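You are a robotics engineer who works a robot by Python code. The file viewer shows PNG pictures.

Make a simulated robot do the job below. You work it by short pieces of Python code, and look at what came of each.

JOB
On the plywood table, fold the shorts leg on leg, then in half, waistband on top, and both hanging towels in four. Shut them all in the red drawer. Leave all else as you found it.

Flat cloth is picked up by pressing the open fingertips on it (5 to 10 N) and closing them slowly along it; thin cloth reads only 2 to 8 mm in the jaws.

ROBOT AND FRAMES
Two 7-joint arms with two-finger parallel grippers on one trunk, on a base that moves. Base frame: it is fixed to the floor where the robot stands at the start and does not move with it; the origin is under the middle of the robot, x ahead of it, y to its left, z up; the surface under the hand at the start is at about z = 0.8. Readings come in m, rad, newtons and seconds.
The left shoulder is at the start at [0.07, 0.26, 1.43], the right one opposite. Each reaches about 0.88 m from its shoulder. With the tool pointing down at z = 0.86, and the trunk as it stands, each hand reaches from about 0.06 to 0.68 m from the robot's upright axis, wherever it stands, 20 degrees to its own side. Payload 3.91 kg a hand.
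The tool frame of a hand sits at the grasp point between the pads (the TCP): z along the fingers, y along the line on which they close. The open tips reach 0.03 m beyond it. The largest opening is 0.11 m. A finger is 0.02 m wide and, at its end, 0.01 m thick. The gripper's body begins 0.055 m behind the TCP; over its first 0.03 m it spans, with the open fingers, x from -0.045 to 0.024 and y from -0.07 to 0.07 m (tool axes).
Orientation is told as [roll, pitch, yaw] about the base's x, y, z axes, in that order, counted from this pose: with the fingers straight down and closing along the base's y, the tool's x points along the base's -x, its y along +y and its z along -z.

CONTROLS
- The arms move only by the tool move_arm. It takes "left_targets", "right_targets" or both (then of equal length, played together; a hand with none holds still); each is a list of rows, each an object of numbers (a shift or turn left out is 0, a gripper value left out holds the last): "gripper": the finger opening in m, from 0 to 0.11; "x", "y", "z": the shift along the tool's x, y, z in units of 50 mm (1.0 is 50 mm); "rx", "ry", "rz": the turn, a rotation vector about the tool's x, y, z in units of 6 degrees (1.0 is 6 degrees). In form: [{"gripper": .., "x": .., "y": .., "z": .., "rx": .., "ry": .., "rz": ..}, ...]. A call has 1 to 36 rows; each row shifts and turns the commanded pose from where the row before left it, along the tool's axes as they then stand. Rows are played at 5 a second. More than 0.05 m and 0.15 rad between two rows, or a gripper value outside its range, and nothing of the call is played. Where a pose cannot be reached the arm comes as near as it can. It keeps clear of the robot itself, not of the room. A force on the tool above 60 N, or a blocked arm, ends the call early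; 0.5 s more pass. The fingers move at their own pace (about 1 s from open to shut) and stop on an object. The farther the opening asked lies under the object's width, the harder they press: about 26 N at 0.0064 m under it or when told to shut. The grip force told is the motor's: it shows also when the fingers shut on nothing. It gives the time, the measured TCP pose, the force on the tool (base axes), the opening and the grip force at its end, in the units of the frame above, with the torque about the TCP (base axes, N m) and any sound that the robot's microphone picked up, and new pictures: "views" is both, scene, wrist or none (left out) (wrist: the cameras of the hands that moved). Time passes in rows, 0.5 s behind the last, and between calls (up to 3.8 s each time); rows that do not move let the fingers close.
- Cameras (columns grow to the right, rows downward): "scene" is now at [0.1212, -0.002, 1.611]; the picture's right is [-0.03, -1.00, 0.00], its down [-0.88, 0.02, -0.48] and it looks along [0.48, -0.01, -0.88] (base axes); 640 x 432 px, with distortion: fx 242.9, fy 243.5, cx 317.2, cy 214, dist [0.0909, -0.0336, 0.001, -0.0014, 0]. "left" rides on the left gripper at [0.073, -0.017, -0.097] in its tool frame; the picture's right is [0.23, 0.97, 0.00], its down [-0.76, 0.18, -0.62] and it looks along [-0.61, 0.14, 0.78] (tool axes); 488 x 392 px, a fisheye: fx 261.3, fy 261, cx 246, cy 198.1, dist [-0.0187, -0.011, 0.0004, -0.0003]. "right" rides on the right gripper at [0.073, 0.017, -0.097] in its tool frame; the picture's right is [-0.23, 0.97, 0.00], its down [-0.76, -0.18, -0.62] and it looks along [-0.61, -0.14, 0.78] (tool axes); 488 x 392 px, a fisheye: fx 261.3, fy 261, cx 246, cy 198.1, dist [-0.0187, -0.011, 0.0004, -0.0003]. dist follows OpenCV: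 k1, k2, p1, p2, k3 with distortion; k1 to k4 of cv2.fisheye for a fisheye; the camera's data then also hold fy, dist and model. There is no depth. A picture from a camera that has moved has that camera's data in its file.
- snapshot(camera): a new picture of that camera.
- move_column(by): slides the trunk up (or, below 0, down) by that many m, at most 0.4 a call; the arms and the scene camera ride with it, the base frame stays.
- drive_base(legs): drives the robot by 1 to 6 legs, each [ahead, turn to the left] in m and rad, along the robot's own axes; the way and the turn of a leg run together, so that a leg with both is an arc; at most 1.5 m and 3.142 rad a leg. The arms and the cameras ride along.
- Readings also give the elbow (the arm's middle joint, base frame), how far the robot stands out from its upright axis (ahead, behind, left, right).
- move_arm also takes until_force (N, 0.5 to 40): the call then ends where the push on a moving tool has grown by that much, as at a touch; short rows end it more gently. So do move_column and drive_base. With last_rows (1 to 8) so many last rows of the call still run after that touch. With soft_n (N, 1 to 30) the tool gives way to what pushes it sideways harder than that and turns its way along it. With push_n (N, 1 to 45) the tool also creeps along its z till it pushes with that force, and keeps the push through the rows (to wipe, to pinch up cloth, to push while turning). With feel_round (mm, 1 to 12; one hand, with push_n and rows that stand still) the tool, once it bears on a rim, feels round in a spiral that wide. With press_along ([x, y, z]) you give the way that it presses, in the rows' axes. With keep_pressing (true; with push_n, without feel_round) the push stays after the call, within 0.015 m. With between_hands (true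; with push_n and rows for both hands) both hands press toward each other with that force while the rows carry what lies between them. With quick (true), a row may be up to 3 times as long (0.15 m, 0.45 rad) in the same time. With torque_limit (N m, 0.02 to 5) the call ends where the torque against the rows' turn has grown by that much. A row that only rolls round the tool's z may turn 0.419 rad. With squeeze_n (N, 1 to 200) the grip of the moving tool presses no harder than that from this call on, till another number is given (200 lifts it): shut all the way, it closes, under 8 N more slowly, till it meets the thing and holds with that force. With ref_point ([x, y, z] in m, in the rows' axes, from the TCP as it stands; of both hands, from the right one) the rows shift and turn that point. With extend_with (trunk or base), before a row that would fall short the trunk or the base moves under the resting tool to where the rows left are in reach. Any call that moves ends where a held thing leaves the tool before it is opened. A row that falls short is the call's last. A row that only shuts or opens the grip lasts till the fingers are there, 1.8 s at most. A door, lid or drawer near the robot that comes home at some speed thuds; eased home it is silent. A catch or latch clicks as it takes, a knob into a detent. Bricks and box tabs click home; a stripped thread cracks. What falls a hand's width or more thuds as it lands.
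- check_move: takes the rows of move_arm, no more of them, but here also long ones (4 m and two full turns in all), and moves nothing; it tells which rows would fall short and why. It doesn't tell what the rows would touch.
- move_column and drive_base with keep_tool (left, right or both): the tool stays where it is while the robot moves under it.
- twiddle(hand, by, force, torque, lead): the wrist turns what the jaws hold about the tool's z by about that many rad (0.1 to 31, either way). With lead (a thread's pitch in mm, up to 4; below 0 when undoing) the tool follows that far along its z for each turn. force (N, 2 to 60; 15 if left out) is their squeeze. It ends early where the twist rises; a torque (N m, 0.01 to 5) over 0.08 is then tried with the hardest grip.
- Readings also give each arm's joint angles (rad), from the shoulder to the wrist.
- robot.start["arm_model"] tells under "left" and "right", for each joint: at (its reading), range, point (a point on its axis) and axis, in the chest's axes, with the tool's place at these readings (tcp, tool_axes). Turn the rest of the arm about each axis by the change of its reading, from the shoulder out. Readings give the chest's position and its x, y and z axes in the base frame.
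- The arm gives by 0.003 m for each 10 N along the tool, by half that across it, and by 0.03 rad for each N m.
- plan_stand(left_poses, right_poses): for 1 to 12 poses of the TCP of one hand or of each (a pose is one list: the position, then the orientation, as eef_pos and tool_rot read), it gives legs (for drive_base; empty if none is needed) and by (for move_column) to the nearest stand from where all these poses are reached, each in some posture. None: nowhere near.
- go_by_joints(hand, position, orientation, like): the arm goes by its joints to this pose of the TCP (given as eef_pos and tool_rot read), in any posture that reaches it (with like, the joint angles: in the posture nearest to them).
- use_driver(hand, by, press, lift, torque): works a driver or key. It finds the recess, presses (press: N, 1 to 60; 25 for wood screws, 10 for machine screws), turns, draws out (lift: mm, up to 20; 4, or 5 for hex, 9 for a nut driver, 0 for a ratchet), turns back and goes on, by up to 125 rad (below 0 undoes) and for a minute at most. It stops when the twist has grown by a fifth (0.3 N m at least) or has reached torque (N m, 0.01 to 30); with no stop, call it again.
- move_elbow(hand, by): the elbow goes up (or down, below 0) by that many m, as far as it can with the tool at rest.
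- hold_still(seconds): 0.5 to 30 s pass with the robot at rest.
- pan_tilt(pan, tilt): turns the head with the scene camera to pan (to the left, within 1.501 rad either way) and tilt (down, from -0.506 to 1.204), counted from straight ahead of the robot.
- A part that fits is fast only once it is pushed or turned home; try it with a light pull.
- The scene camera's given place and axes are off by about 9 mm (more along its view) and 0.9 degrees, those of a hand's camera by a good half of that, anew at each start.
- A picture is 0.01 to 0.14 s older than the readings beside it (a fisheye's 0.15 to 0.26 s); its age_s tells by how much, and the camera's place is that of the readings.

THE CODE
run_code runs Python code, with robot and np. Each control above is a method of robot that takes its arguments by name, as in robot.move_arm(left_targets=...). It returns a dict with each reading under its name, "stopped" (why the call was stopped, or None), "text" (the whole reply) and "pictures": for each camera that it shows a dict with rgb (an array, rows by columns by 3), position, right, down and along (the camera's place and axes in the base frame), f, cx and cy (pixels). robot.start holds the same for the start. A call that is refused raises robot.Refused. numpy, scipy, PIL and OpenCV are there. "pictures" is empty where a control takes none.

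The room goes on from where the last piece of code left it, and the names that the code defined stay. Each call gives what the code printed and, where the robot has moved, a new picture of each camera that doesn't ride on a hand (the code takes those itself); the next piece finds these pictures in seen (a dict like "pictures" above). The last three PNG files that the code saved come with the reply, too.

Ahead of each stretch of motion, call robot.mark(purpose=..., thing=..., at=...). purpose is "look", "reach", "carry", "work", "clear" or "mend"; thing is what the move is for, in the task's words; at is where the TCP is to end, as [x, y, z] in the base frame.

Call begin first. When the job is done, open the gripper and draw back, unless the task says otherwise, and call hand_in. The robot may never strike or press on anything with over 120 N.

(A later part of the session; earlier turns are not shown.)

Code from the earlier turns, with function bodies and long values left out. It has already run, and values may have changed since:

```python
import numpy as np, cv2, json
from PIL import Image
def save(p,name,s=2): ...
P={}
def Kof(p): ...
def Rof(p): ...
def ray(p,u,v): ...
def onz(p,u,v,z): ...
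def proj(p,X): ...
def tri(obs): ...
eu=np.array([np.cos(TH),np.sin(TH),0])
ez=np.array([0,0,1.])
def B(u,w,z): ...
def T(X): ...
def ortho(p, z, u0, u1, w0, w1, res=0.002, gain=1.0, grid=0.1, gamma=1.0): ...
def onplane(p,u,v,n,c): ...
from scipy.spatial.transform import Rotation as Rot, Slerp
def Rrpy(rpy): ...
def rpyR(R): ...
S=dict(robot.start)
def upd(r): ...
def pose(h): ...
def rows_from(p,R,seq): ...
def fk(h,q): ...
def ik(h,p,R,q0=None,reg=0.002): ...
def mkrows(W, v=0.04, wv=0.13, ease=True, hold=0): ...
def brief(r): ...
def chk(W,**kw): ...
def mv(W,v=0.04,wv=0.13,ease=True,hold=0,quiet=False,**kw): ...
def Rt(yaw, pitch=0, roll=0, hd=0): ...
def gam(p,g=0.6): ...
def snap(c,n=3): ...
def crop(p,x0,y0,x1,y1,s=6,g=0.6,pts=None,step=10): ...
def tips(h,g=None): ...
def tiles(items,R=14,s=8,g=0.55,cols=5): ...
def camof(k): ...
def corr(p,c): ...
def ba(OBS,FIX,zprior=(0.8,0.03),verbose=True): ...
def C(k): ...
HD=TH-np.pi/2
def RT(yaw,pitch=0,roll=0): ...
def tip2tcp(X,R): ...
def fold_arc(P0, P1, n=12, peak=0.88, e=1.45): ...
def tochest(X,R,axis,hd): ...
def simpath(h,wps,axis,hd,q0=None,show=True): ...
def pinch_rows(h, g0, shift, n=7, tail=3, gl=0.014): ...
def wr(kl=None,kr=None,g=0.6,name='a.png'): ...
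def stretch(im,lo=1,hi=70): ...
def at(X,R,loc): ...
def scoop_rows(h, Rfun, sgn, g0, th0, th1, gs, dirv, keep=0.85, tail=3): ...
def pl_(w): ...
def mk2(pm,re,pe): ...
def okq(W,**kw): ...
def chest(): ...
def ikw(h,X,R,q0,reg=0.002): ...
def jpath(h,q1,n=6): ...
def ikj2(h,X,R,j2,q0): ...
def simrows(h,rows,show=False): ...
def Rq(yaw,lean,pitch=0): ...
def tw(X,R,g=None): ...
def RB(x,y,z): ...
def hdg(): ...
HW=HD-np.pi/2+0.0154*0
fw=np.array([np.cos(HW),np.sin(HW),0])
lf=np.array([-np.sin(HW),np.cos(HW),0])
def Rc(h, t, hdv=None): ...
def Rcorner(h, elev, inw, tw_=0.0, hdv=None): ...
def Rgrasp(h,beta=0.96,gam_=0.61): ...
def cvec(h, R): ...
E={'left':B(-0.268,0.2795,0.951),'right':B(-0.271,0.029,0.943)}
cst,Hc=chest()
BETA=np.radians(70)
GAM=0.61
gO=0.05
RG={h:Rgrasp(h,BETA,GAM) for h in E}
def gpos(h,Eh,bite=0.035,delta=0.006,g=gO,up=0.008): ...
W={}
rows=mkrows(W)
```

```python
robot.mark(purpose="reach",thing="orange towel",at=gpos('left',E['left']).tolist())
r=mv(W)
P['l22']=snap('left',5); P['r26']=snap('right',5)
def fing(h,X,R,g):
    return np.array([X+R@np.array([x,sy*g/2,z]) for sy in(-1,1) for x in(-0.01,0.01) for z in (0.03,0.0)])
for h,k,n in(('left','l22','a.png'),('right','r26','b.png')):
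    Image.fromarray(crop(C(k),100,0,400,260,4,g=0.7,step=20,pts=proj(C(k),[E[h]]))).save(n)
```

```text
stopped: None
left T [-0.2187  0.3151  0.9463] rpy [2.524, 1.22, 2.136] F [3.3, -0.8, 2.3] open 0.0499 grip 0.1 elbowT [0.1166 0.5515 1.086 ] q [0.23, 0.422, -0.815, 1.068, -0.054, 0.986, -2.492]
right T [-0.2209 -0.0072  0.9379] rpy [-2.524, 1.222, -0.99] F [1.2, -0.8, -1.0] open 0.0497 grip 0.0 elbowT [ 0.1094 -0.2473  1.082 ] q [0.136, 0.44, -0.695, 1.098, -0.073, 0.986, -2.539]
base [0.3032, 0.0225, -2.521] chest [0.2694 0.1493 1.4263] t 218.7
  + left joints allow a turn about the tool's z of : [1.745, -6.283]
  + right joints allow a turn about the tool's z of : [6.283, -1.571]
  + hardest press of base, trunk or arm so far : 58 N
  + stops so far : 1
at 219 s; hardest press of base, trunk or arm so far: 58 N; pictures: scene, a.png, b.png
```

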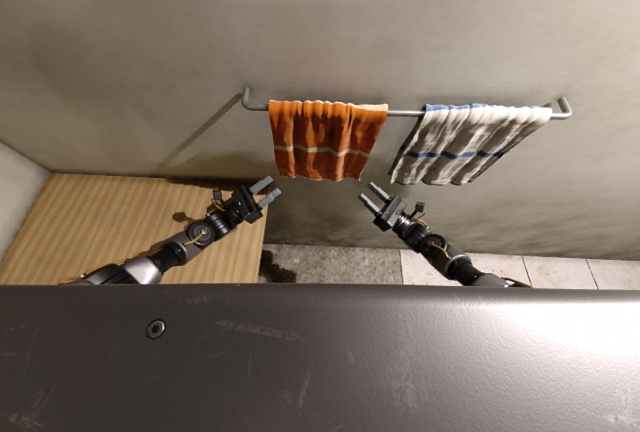

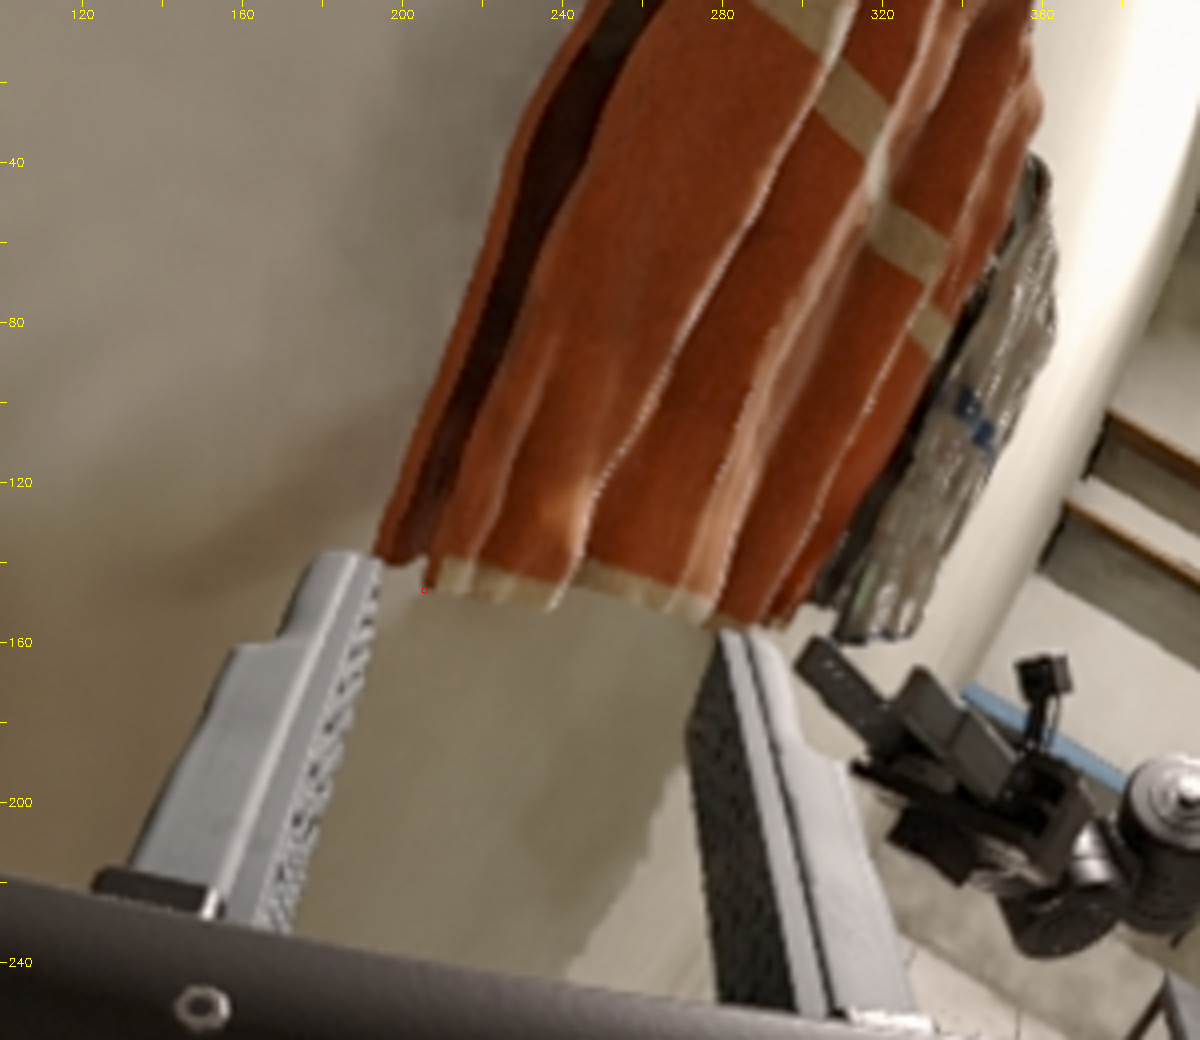

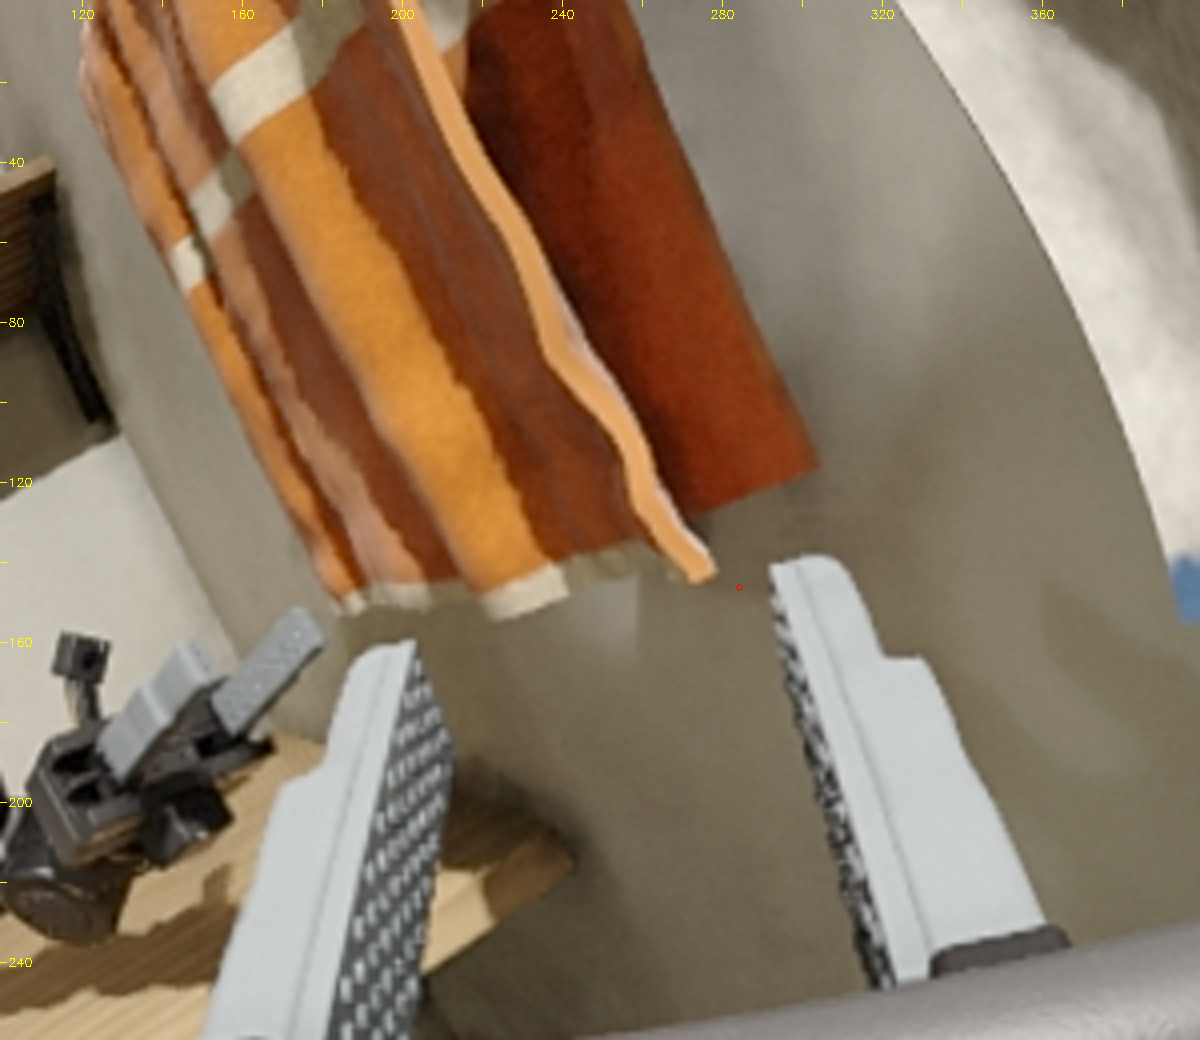

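```python
pts={}
for n,h,obs in (('frontL','left',[('s27',280.3,174.5),('l21',322,224),('l22',206.5,146)]),('backL','left',[('l21',321,218.5),('l22',193.5,139)]),
              ('frontR','right',[('s27',359.2,179.5),('r25',162,205.5),('r26',276.5,143.5)]),('backR','right',[('r25',148.5,198),('r26',304,116)])):
    X,e=tri([(C(k),u,v) for k,u,v in obs]); pts[n]=X
    # snap to the ray of the nearest view
    o,d=ray(C(obs[-1][0]),*obs[-1][1:]); X=o+d*((X-o)@d); pts[n]=X
    p,R=pose(h); print(n,T(X),e,'tool x',(X-p)@R[:,0],'c',(X-p)@cvec(h,R),'z',(X-p)@R[:,2])
```

```text
frontL [-0.2676  0.2794  0.952 ] [0.0002, 0.0005, 0.0003] tool x -0.0067418825603302365 c 0.019931106928802622 z 0.05707431913384756
backL [-0.2857  0.2724  0.95  ] [0.0033, 0.0033] tool x -0.010927556802493427 c 0.031361887017973766 z 0.0722626069091487
frontR [-0.2679  0.0318  0.9467] [0.0011, 0.0033, 0.0028] tool x -0.005001126585881879 c 0.015601146707282645 z 0.05945704094123255
backR [-0.2878  0.0184  0.9571] [0.0022, 0.0022] tool x 0.00946944480257946 c 0.03705354965391866 z 0.06346344881687237
at 219 s; hardest press of base, trunk or arm so far: 58 N; pictures: none, as the robot has not moved
```

```python
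W={}
for h,adv,dc in(('left',0.060,0.0007),('right',0.062,-0.001)):
    p,R=pose(h); W[h]=[(p+R[:,2]*adv+cvec(h,R)*dc+R[:,0]*0.002,R,None)]
r=mv(W,v=0.015)
P['l23']=snap('left',4); P['r27']=snap('right',4)
for h,k,n in(('left','l23','a.png'),('right','r27','b.png')):
    Image.fromarray(crop(C(k),100,40,400,280,3,g=0.7,step=20)).save(n)
```

```text
stopped: None
left T [-0.2533  0.2704  0.9646] rpy [2.517, 1.22, 2.129] F [3.6, -1.1, 2.1] open 0.0499 grip 0.0 elbowT [0.0896 0.5268 1.085 ] q [0.3, 0.349, -0.84, 1.061, -0.052, 0.894, -2.485]
right T [-0.2566  0.0411  0.957 ] rpy [-2.518, 1.222, -0.984] F [0.6, -0.6, -0.9] open 0.0497 grip 0.0 elbowT [ 0.0825 -0.2207  1.079 ] q [0.215, 0.37, -0.724, 1.1, -0.072, 0.883, -2.536]
base [0.3032, 0.0225, -2.521] chest [0.2692 0.1493 1.4262] t 220.4
  + left joints allow a turn about the tool's z of : [1.745, -6.283]
  + right joints allow a turn about the tool's z of : [6.283, -1.571]
  + hardest press of base, trunk or arm so far : 58 N
  + stops so far : 1
at 222 s; hardest press of base, trunk or arm so far: 58 N; pictures: scene, a.png, b.png
```

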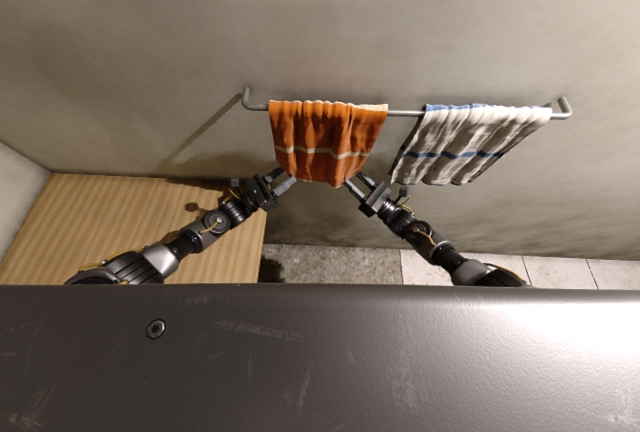

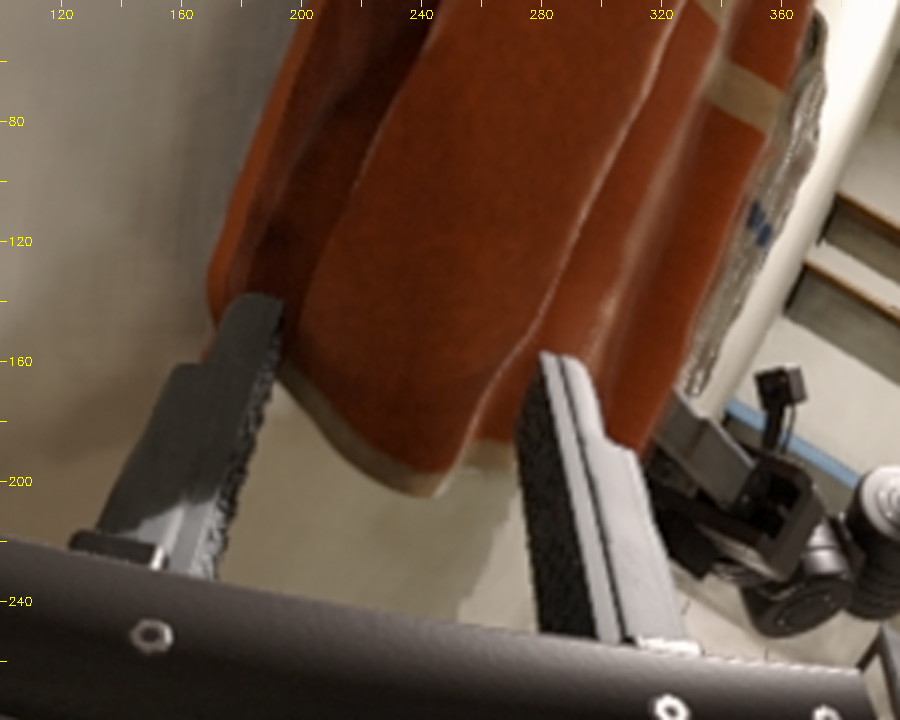

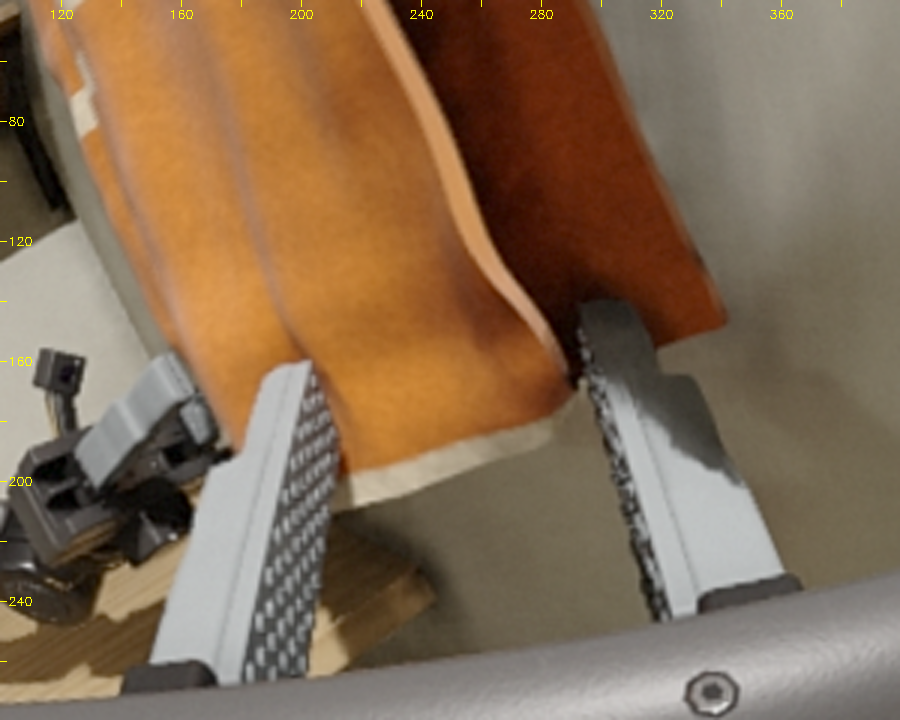

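```python
P['s28']=snap('scene',8)
Image.fromarray(crop(P['s28'],240,130,410,215,7,g=0.7)).save('a.png')
for h,k,uv,uv2 in(('right','r27',(290.5,168),(340,147)),('left','l23',(192,163),(171,152))):
    p,R=pose(h)
    for z in (0.945,0.955):
        X=onz(C(k),*uv,z); print(h,T(X),(X-p)@R[:,0],(X-p)@cvec(h,R),(X-p)@R[:,2])
```

```text
right [-0.3072  0.0808  0.945 ] -0.024664686839565606 0.022384812589509365 0.05639741570750731
right [-0.2893  0.0527  0.955 ] -0.005722775718915691 0.02089557127084939 0.02720734062743242
left [-0.3252  0.2102  0.945 ] -0.038644036711526705 0.030756340779324563 0.08204431626045915
left [-0.3055  0.2384  0.955 ] -0.019674121546371083 0.027687907117209896 0.051799423351055224
at 222 s; hardest press of base, trunk or arm so far: 58 N; pictures: a.png
```

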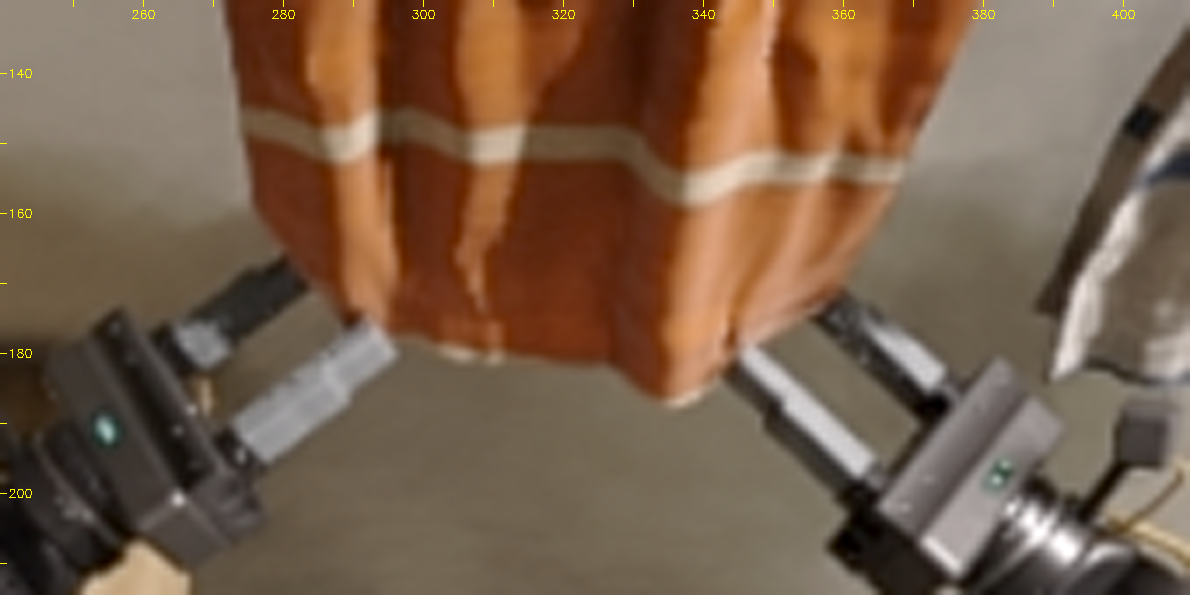

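```python
r=upd(robot.move_arm(left_targets=[dict(gripper=0.065),dict(gripper=0.078),{}],right_targets=[dict(gripper=0.065),dict(gripper=0.078),{}])); print(r['stopped'],S['left_wrist_force'],S['right_wrist_force'])
P['l24']=snap('left',4); P['r28']=snap('right',4)
for h,k,n in(('left','l24','a.png'),('right','r28','b.png')):
    Image.fromarray(crop(C(k),100,40,400,280,3,g=0.7,step=20)).save(n)
P['s29']=snap('scene',8)
Image.fromarray(crop(P['s29'],240,130,410,215,7,g=0.7)).save('c.png')
```

```text
None [3.5, -0.9, 2.1] [1.0, -0.7, -1.0]
at 224 s; hardest press of base, trunk or arm so far: 58 N; pictures: scene, a.png, b.png, c.png
```

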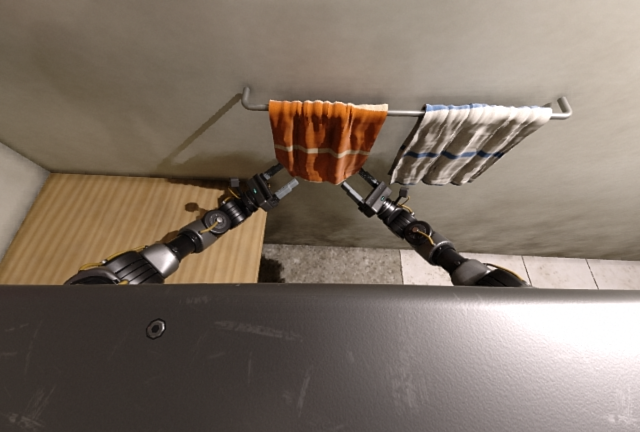

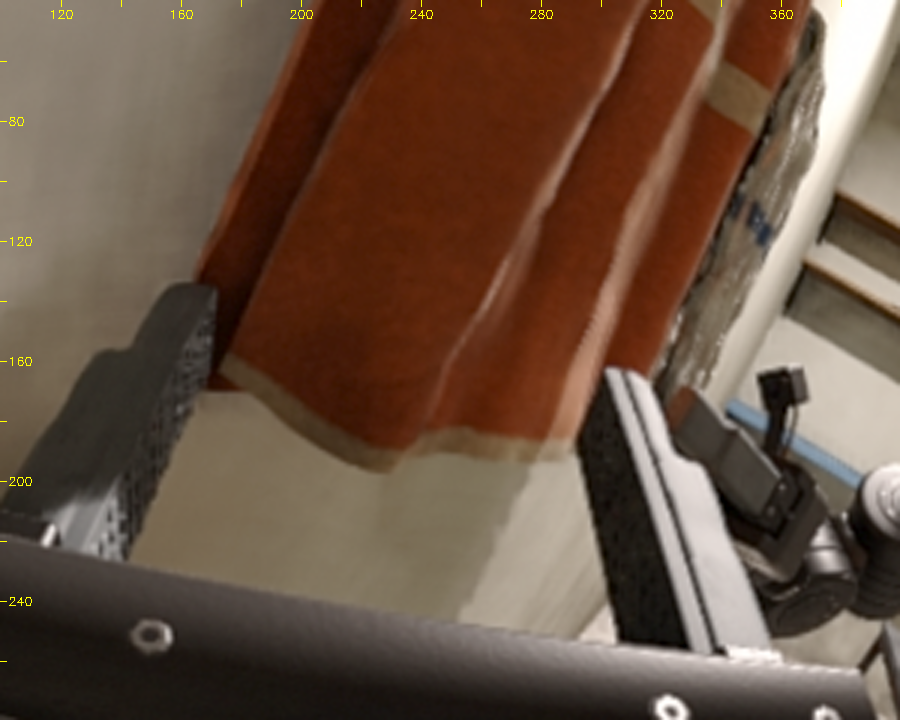

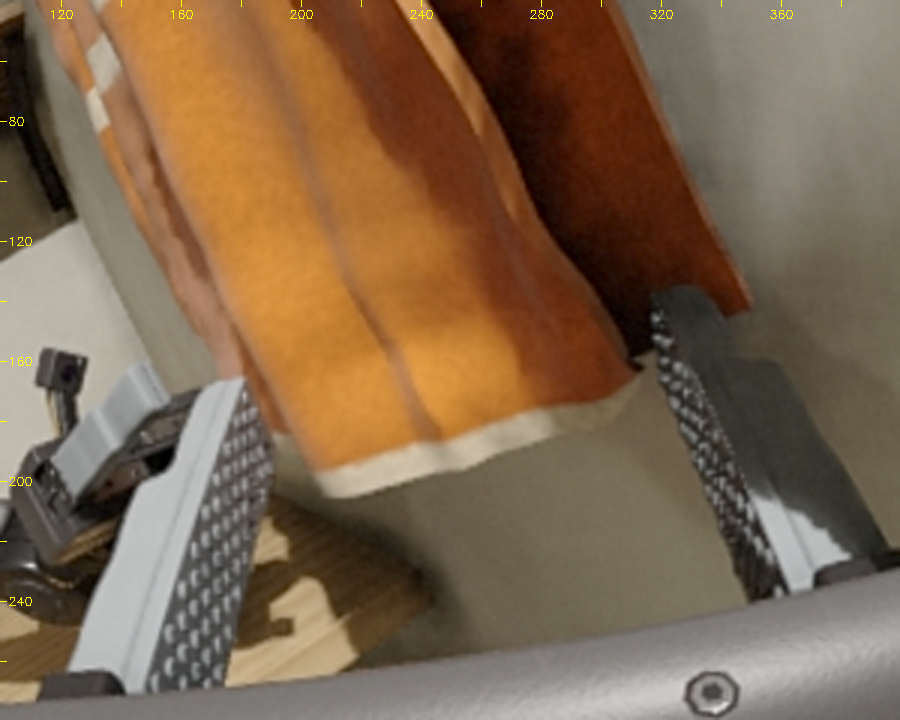

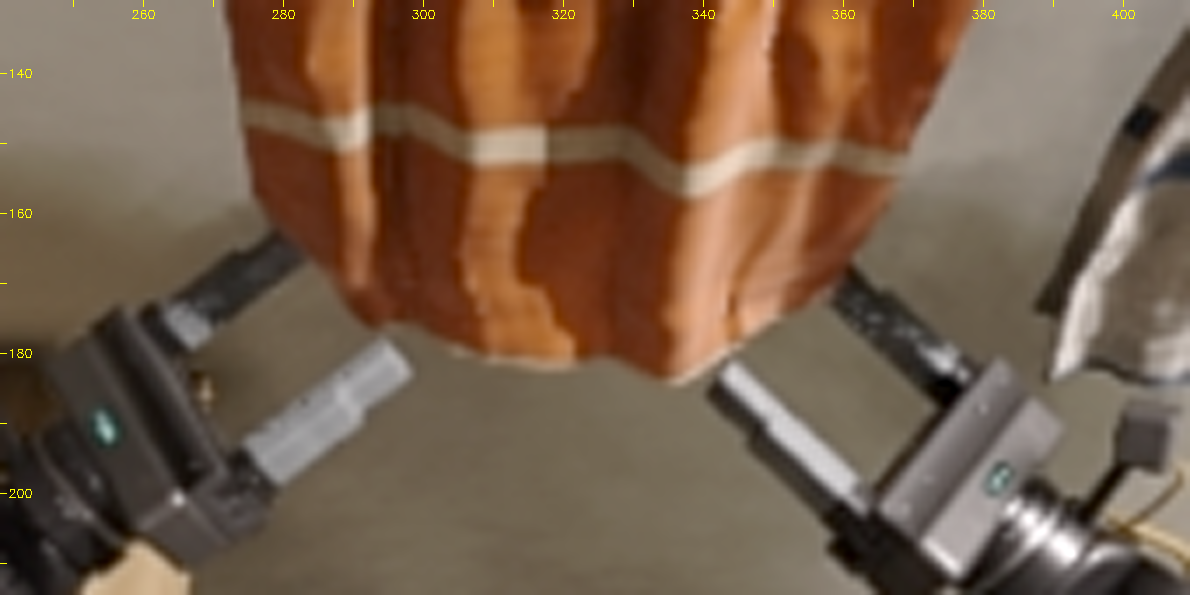

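```python
robot.mark(purpose="mend",thing="orange towel",at=gpos('left',E['left']).tolist())
W={}
for h in E:
    p,R=pose(h); W[h]=[(p-R[:,2]*0.062-cvec(h,R)*0.012,R,0.09)]
r=mv(W,v=0.02,quiet=True); print(r['stopped'])
P['l25']=snap('left',4); P['r29']=snap('right',4)
for h,k,n in(('left','l25','a.png'),('right','r29','b.png')):
    Image.fromarray(crop(C(k),100,40,400,280,3,g=0.7,step=20)).save(n)
P['s30']=snap('scene',8)
Image.fromarray(crop(P['s30'],240,130,410,215,7,g=0.7)).save('c.png')
```

```text
None
at 226 s; hardest press of base, trunk or arm so far: 58 N; pictures: scene, a.png, b.png, c.png
```

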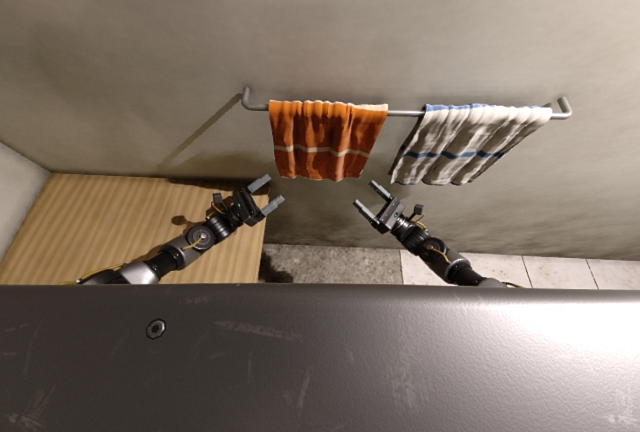

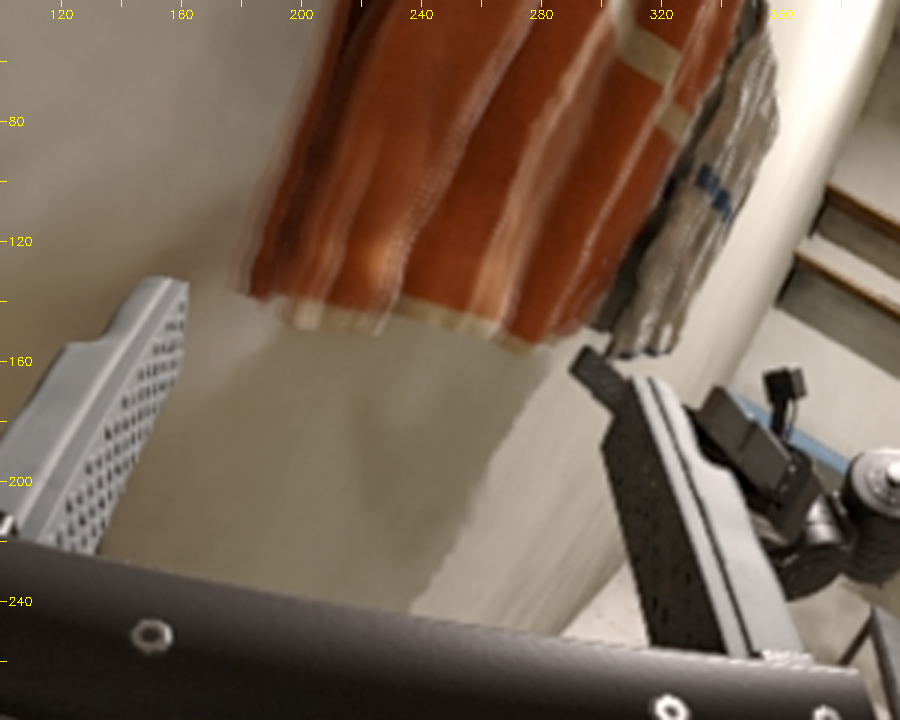

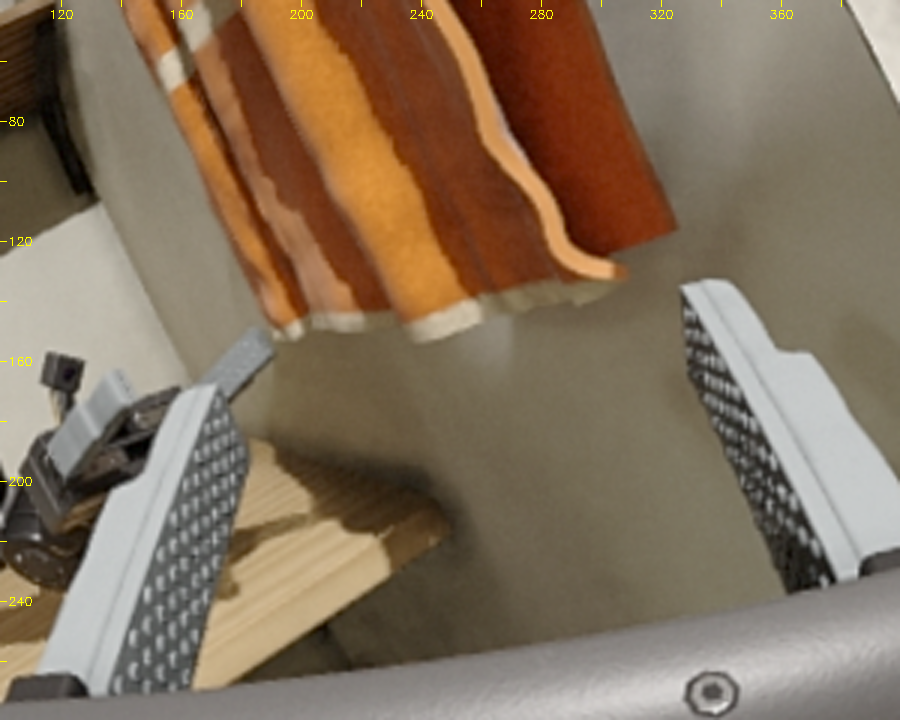

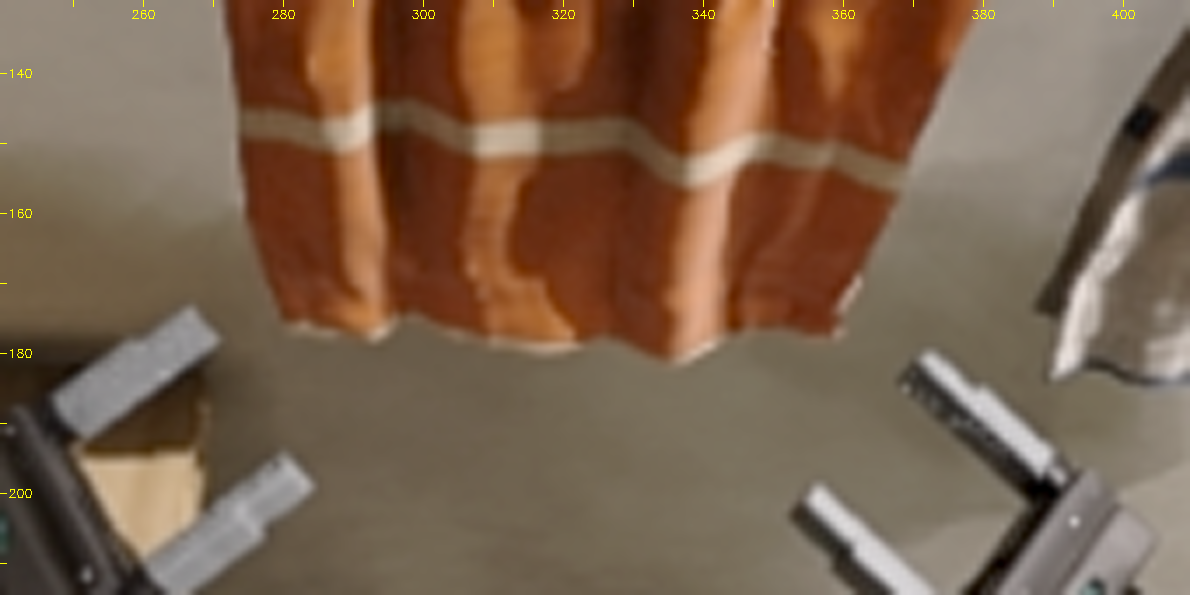

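```python
P['l25']=snap('left',4); P['r29']=snap('right',4); P['s30']=snap('scene',8)
def cline(h,k,cs,z=0.06):
    p,R=pose(h); return np.vstack([proj(C(k),[p+cvec(h,R)*c_+R[:,2]*z+R[:,0]*x for x in(-0.01,0,0.01,0.02)]) for c_ in cs])
Image.fromarray(crop(C('l25'),140,50,260,170,8,g=0.6,pts=cline('left','l25',[0.045],0.062))).save('a.png')
Image.fromarray(crop(C('r29'),240,50,360,170,8,g=0.6,pts=cline('right','r29',[0.045],0.064))).save('b.png')
Image.fromarray(crop(P['s30'],260,140,380,195,9,g=0.7)).save('c.png')
for h in E:
    p,R=pose(h)
    for n in pts:
        if n[-1]==h[0].upper(): X=pts[n]; print(n,'x',(X-p)@R[:,0],'c',(X-p)@cvec(h,R),'z',(X-p)@R[:,2],proj(C('l25' if h=='left' else 'r29'),X))
```

```text
frontL x -0.00908522835369623 c 0.03135879576327855 z 0.059684118074732985 [[191.3504 143.8766]]
backL x -0.013358117877930143 c 0.04276525041415138 z 0.07486640694252679 [[179.8418 137.3721]]
frontR x -0.007328731543246866 c 0.028827410483481444 z 0.058641432997260684 [[295.7487 143.4404]]
backR x 0.007039768632113422 c 0.050352043608609336 z 0.06262774759833026 [[323.258  116.5211]]
at 226 s; hardest press of base, trunk or arm so far: 58 N; pictures: a.png, b.png, c.png
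```

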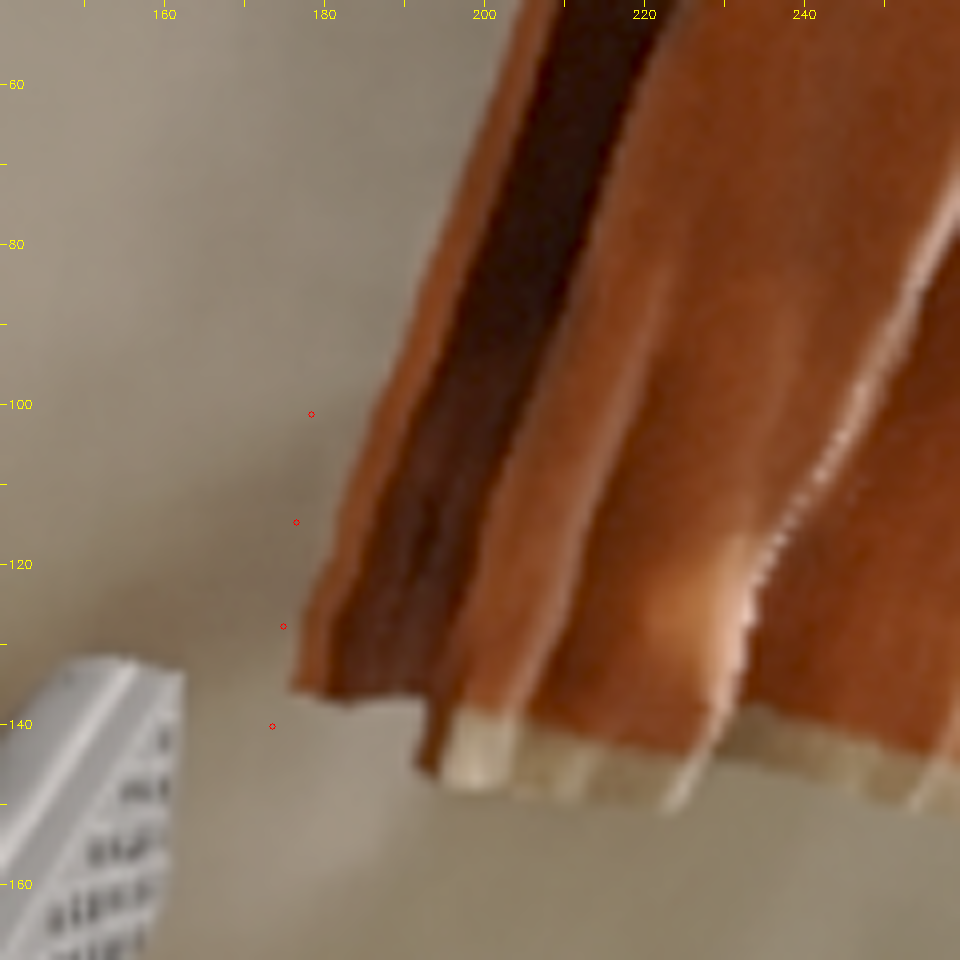

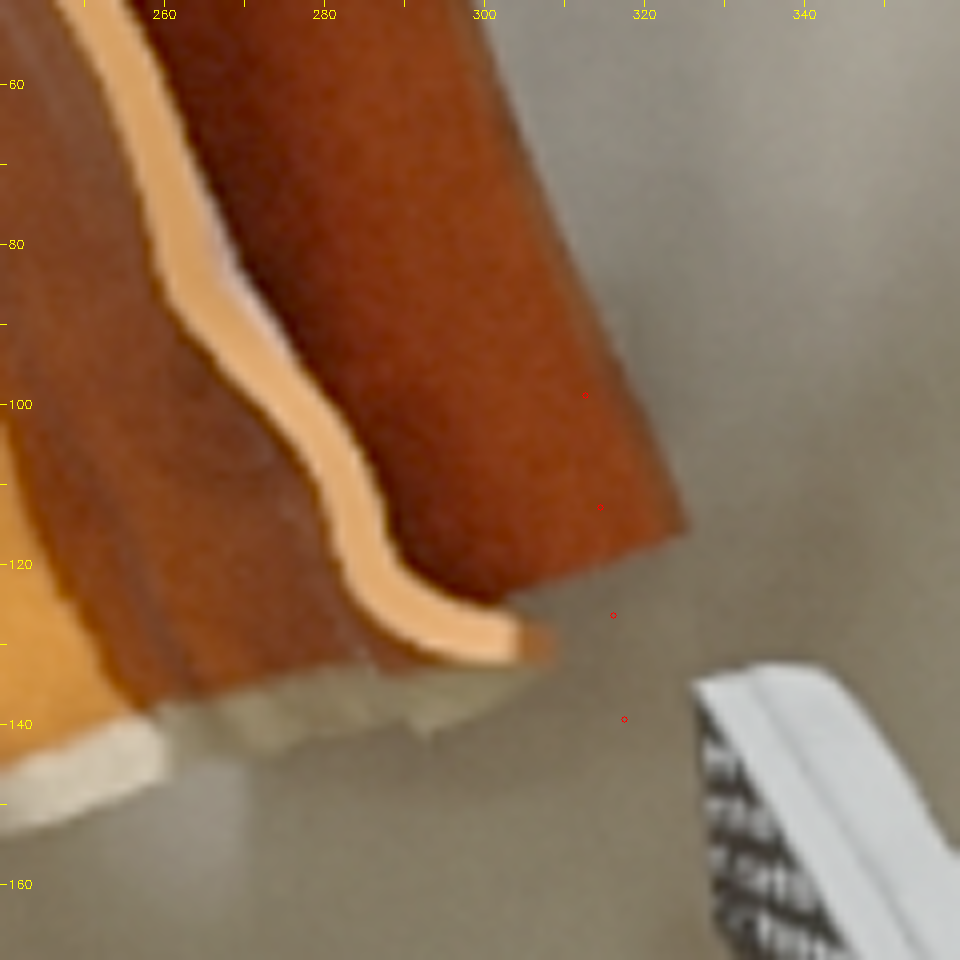

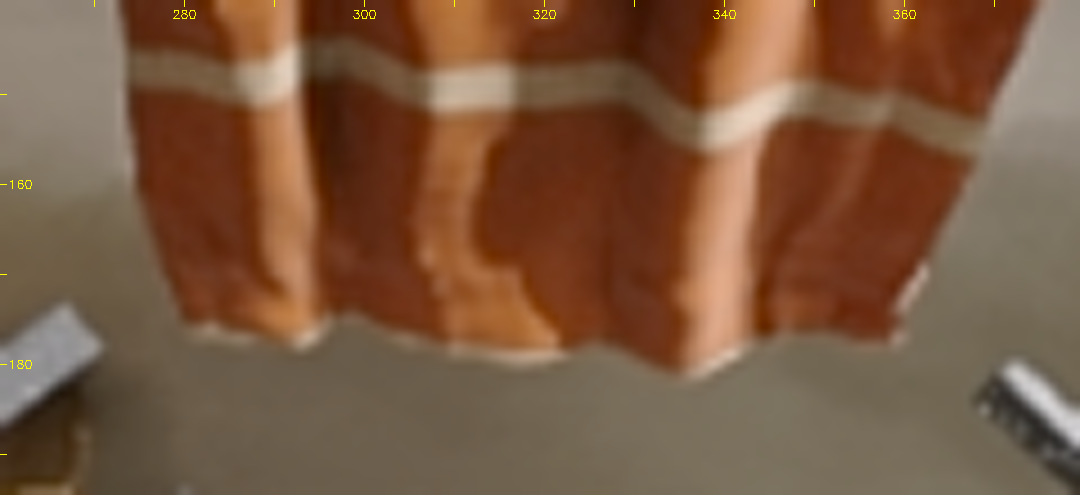

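```python
W={}
for h,adv,dc,dx in(('left',0.060,-0.005,0.005),('right',0.060,-0.004,0.02)):
    p,R=pose(h); p1=p+cvec(h,R)*dc+R[:,0]*dx; W[h]=[(p1+R[:,2]*0.008,R,None),(p1+R[:,2]*adv,R,None)]
r=mv(W,v=0.012,quiet=True); print(r['stopped'],S['left_wrist_force'],S['right_wrist_force'])
P['l26']=snap('left',2); P['r30']=snap('right',2)
for h,k,n in(('left','l26','a.png'),('right','r30','b.png')):
    Image.fromarray(crop(C(k),100,40,400,280,3,g=0.7,step=20)).save(n)
P['s31']=snap('scene',6)
Image.fromarray(crop(P['s31'],240,130,410,215,7,g=0.7)).save('c.png')
```

```text
None [3.6, -0.8, 2.0] [0.9, -0.5, -1.1]
at 229 s; hardest press of base, trunk or arm so far: 58 N; pictures: scene, a.png, b.png, c.png
```

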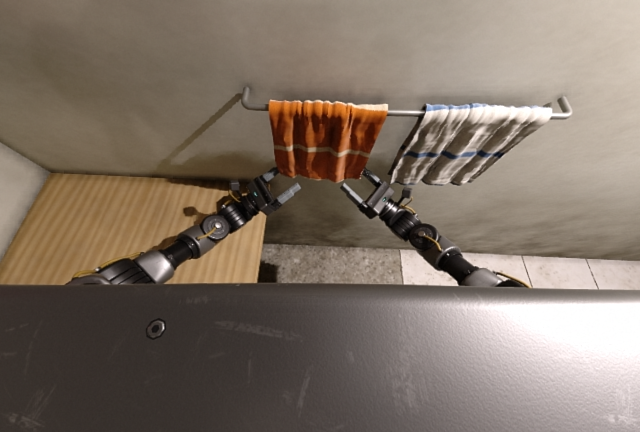

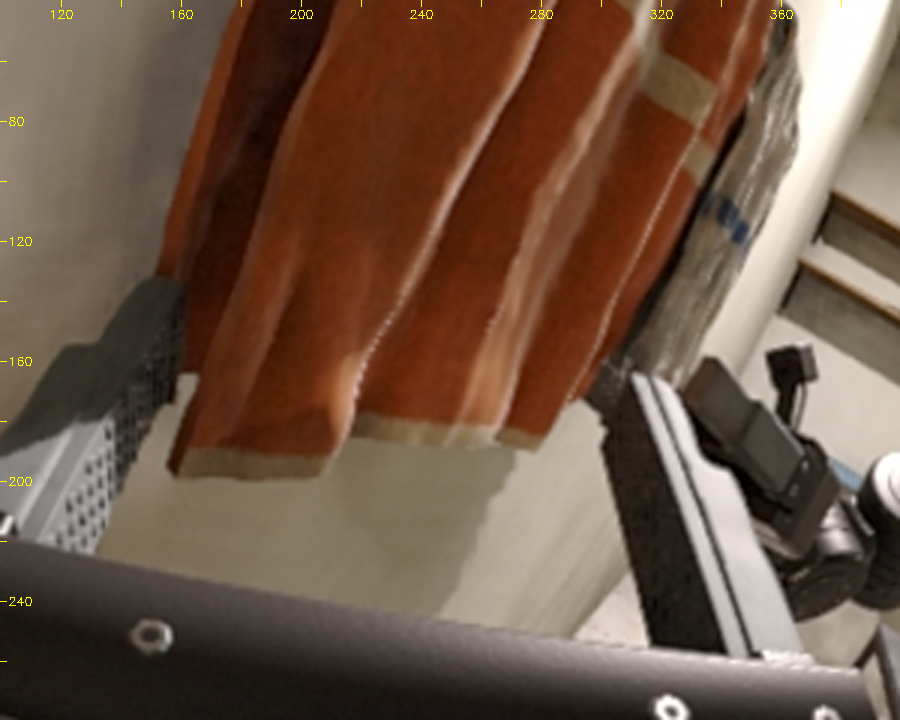

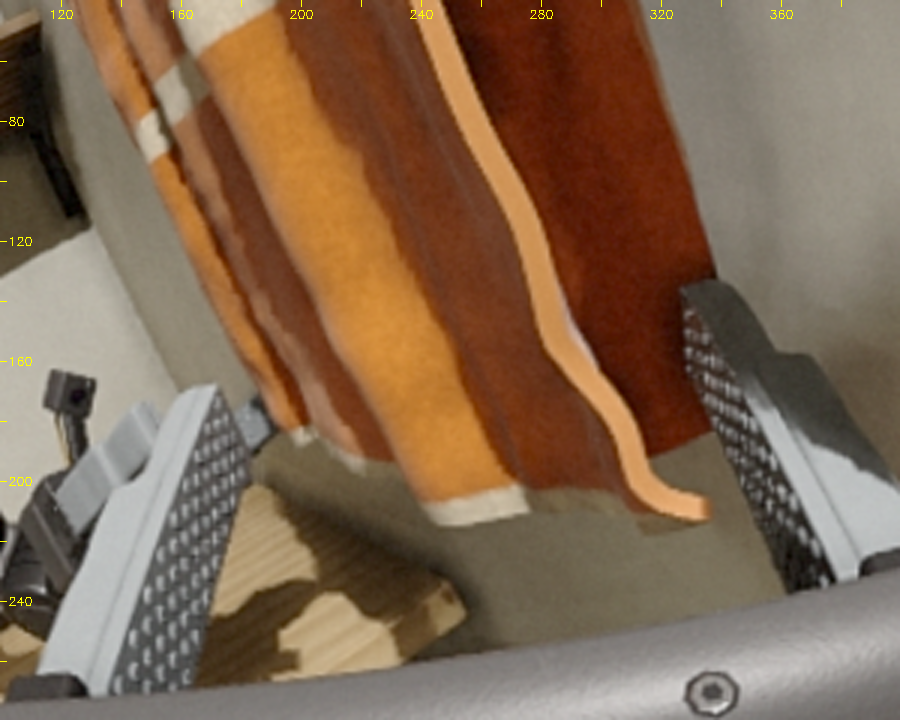

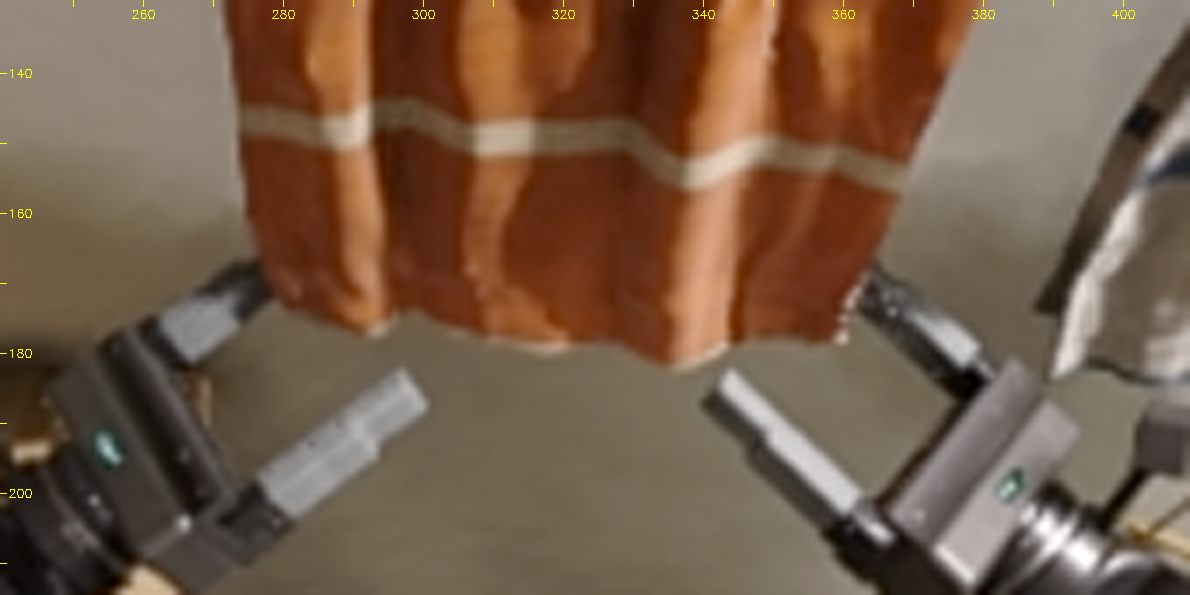

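```python
def close_rows(h,g0,shift,n=5,tail=4):
    p,R=pose(h); gs=list(np.linspace(g0,0.016,n+1)[1:])+[0.0]; rows=[]; prev=g0
    for g in gs:
        d=R.T@(np.array(shift)*(prev-g)/g0)/0.05; prev=g
        rows.append(dict(gripper=float(g),x=float(d[0]),y=float(d[1]),z=float(d[2])))
    return rows+[dict(gripper=0.0)]*tail
robot.mark(purpose="reach",thing="orange towel",at=S['left_eef_pos'])
r=upd(robot.move_arm(left_targets=close_rows('left',0.09,cvec('left',RG['left'])*0.03),right_targets=close_rows('right',0.09,cvec('right',RG['right'])*0.026+RG['right'][:,2]*0.004))); brief(r)
P['l27']=snap('left',2); P['r31']=snap('right',2)
for h,k,n in(('left','l27','a.png'),('right','r31','b.png')):
    Image.fromarray(crop(C(k),100,40,400,280,3,g=0.7,step=20)).save(n)
```

```text
stopped: None
left T [-0.2628  0.2806  0.9662] rpy [2.538, 1.22, 2.15] F [3.6, -0.6, 2.3] open 0.0031 grip 26.3 elbowT [0.0813 0.5285 1.089 ] q [0.325, 0.356, -0.848, 1.028, -0.04, 0.922, -2.463]
right T [-0.2657  0.0303  0.9741] rpy [-2.539, 1.22, -1.004] F [1.0, -0.6, -0.9] open 0.0031 grip 26.6 elbowT [ 0.0824 -0.2315  1.083 ] q [0.215, 0.398, -0.689, 1.154, -0.101, 0.852, -2.529]
base [0.3032, 0.0225, -2.521] chest [0.269  0.1493 1.4258] t 231.1
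  + left_mean force : [3.47, -0.74, 2.29]
  + right_mean force : [0.71, -0.5, -0.93]
  + left joints allow a turn about the tool's z of : [1.745, -6.283]
  + right joints allow a turn about the tool's z of : [6.283, -1.571]
  + hardest press of base, trunk or arm so far : 58 N
  + stops so far : 1
at 231 s; hardest press of base, trunk or arm so far: 58 N; pictures: scene, a.png, b.png
```

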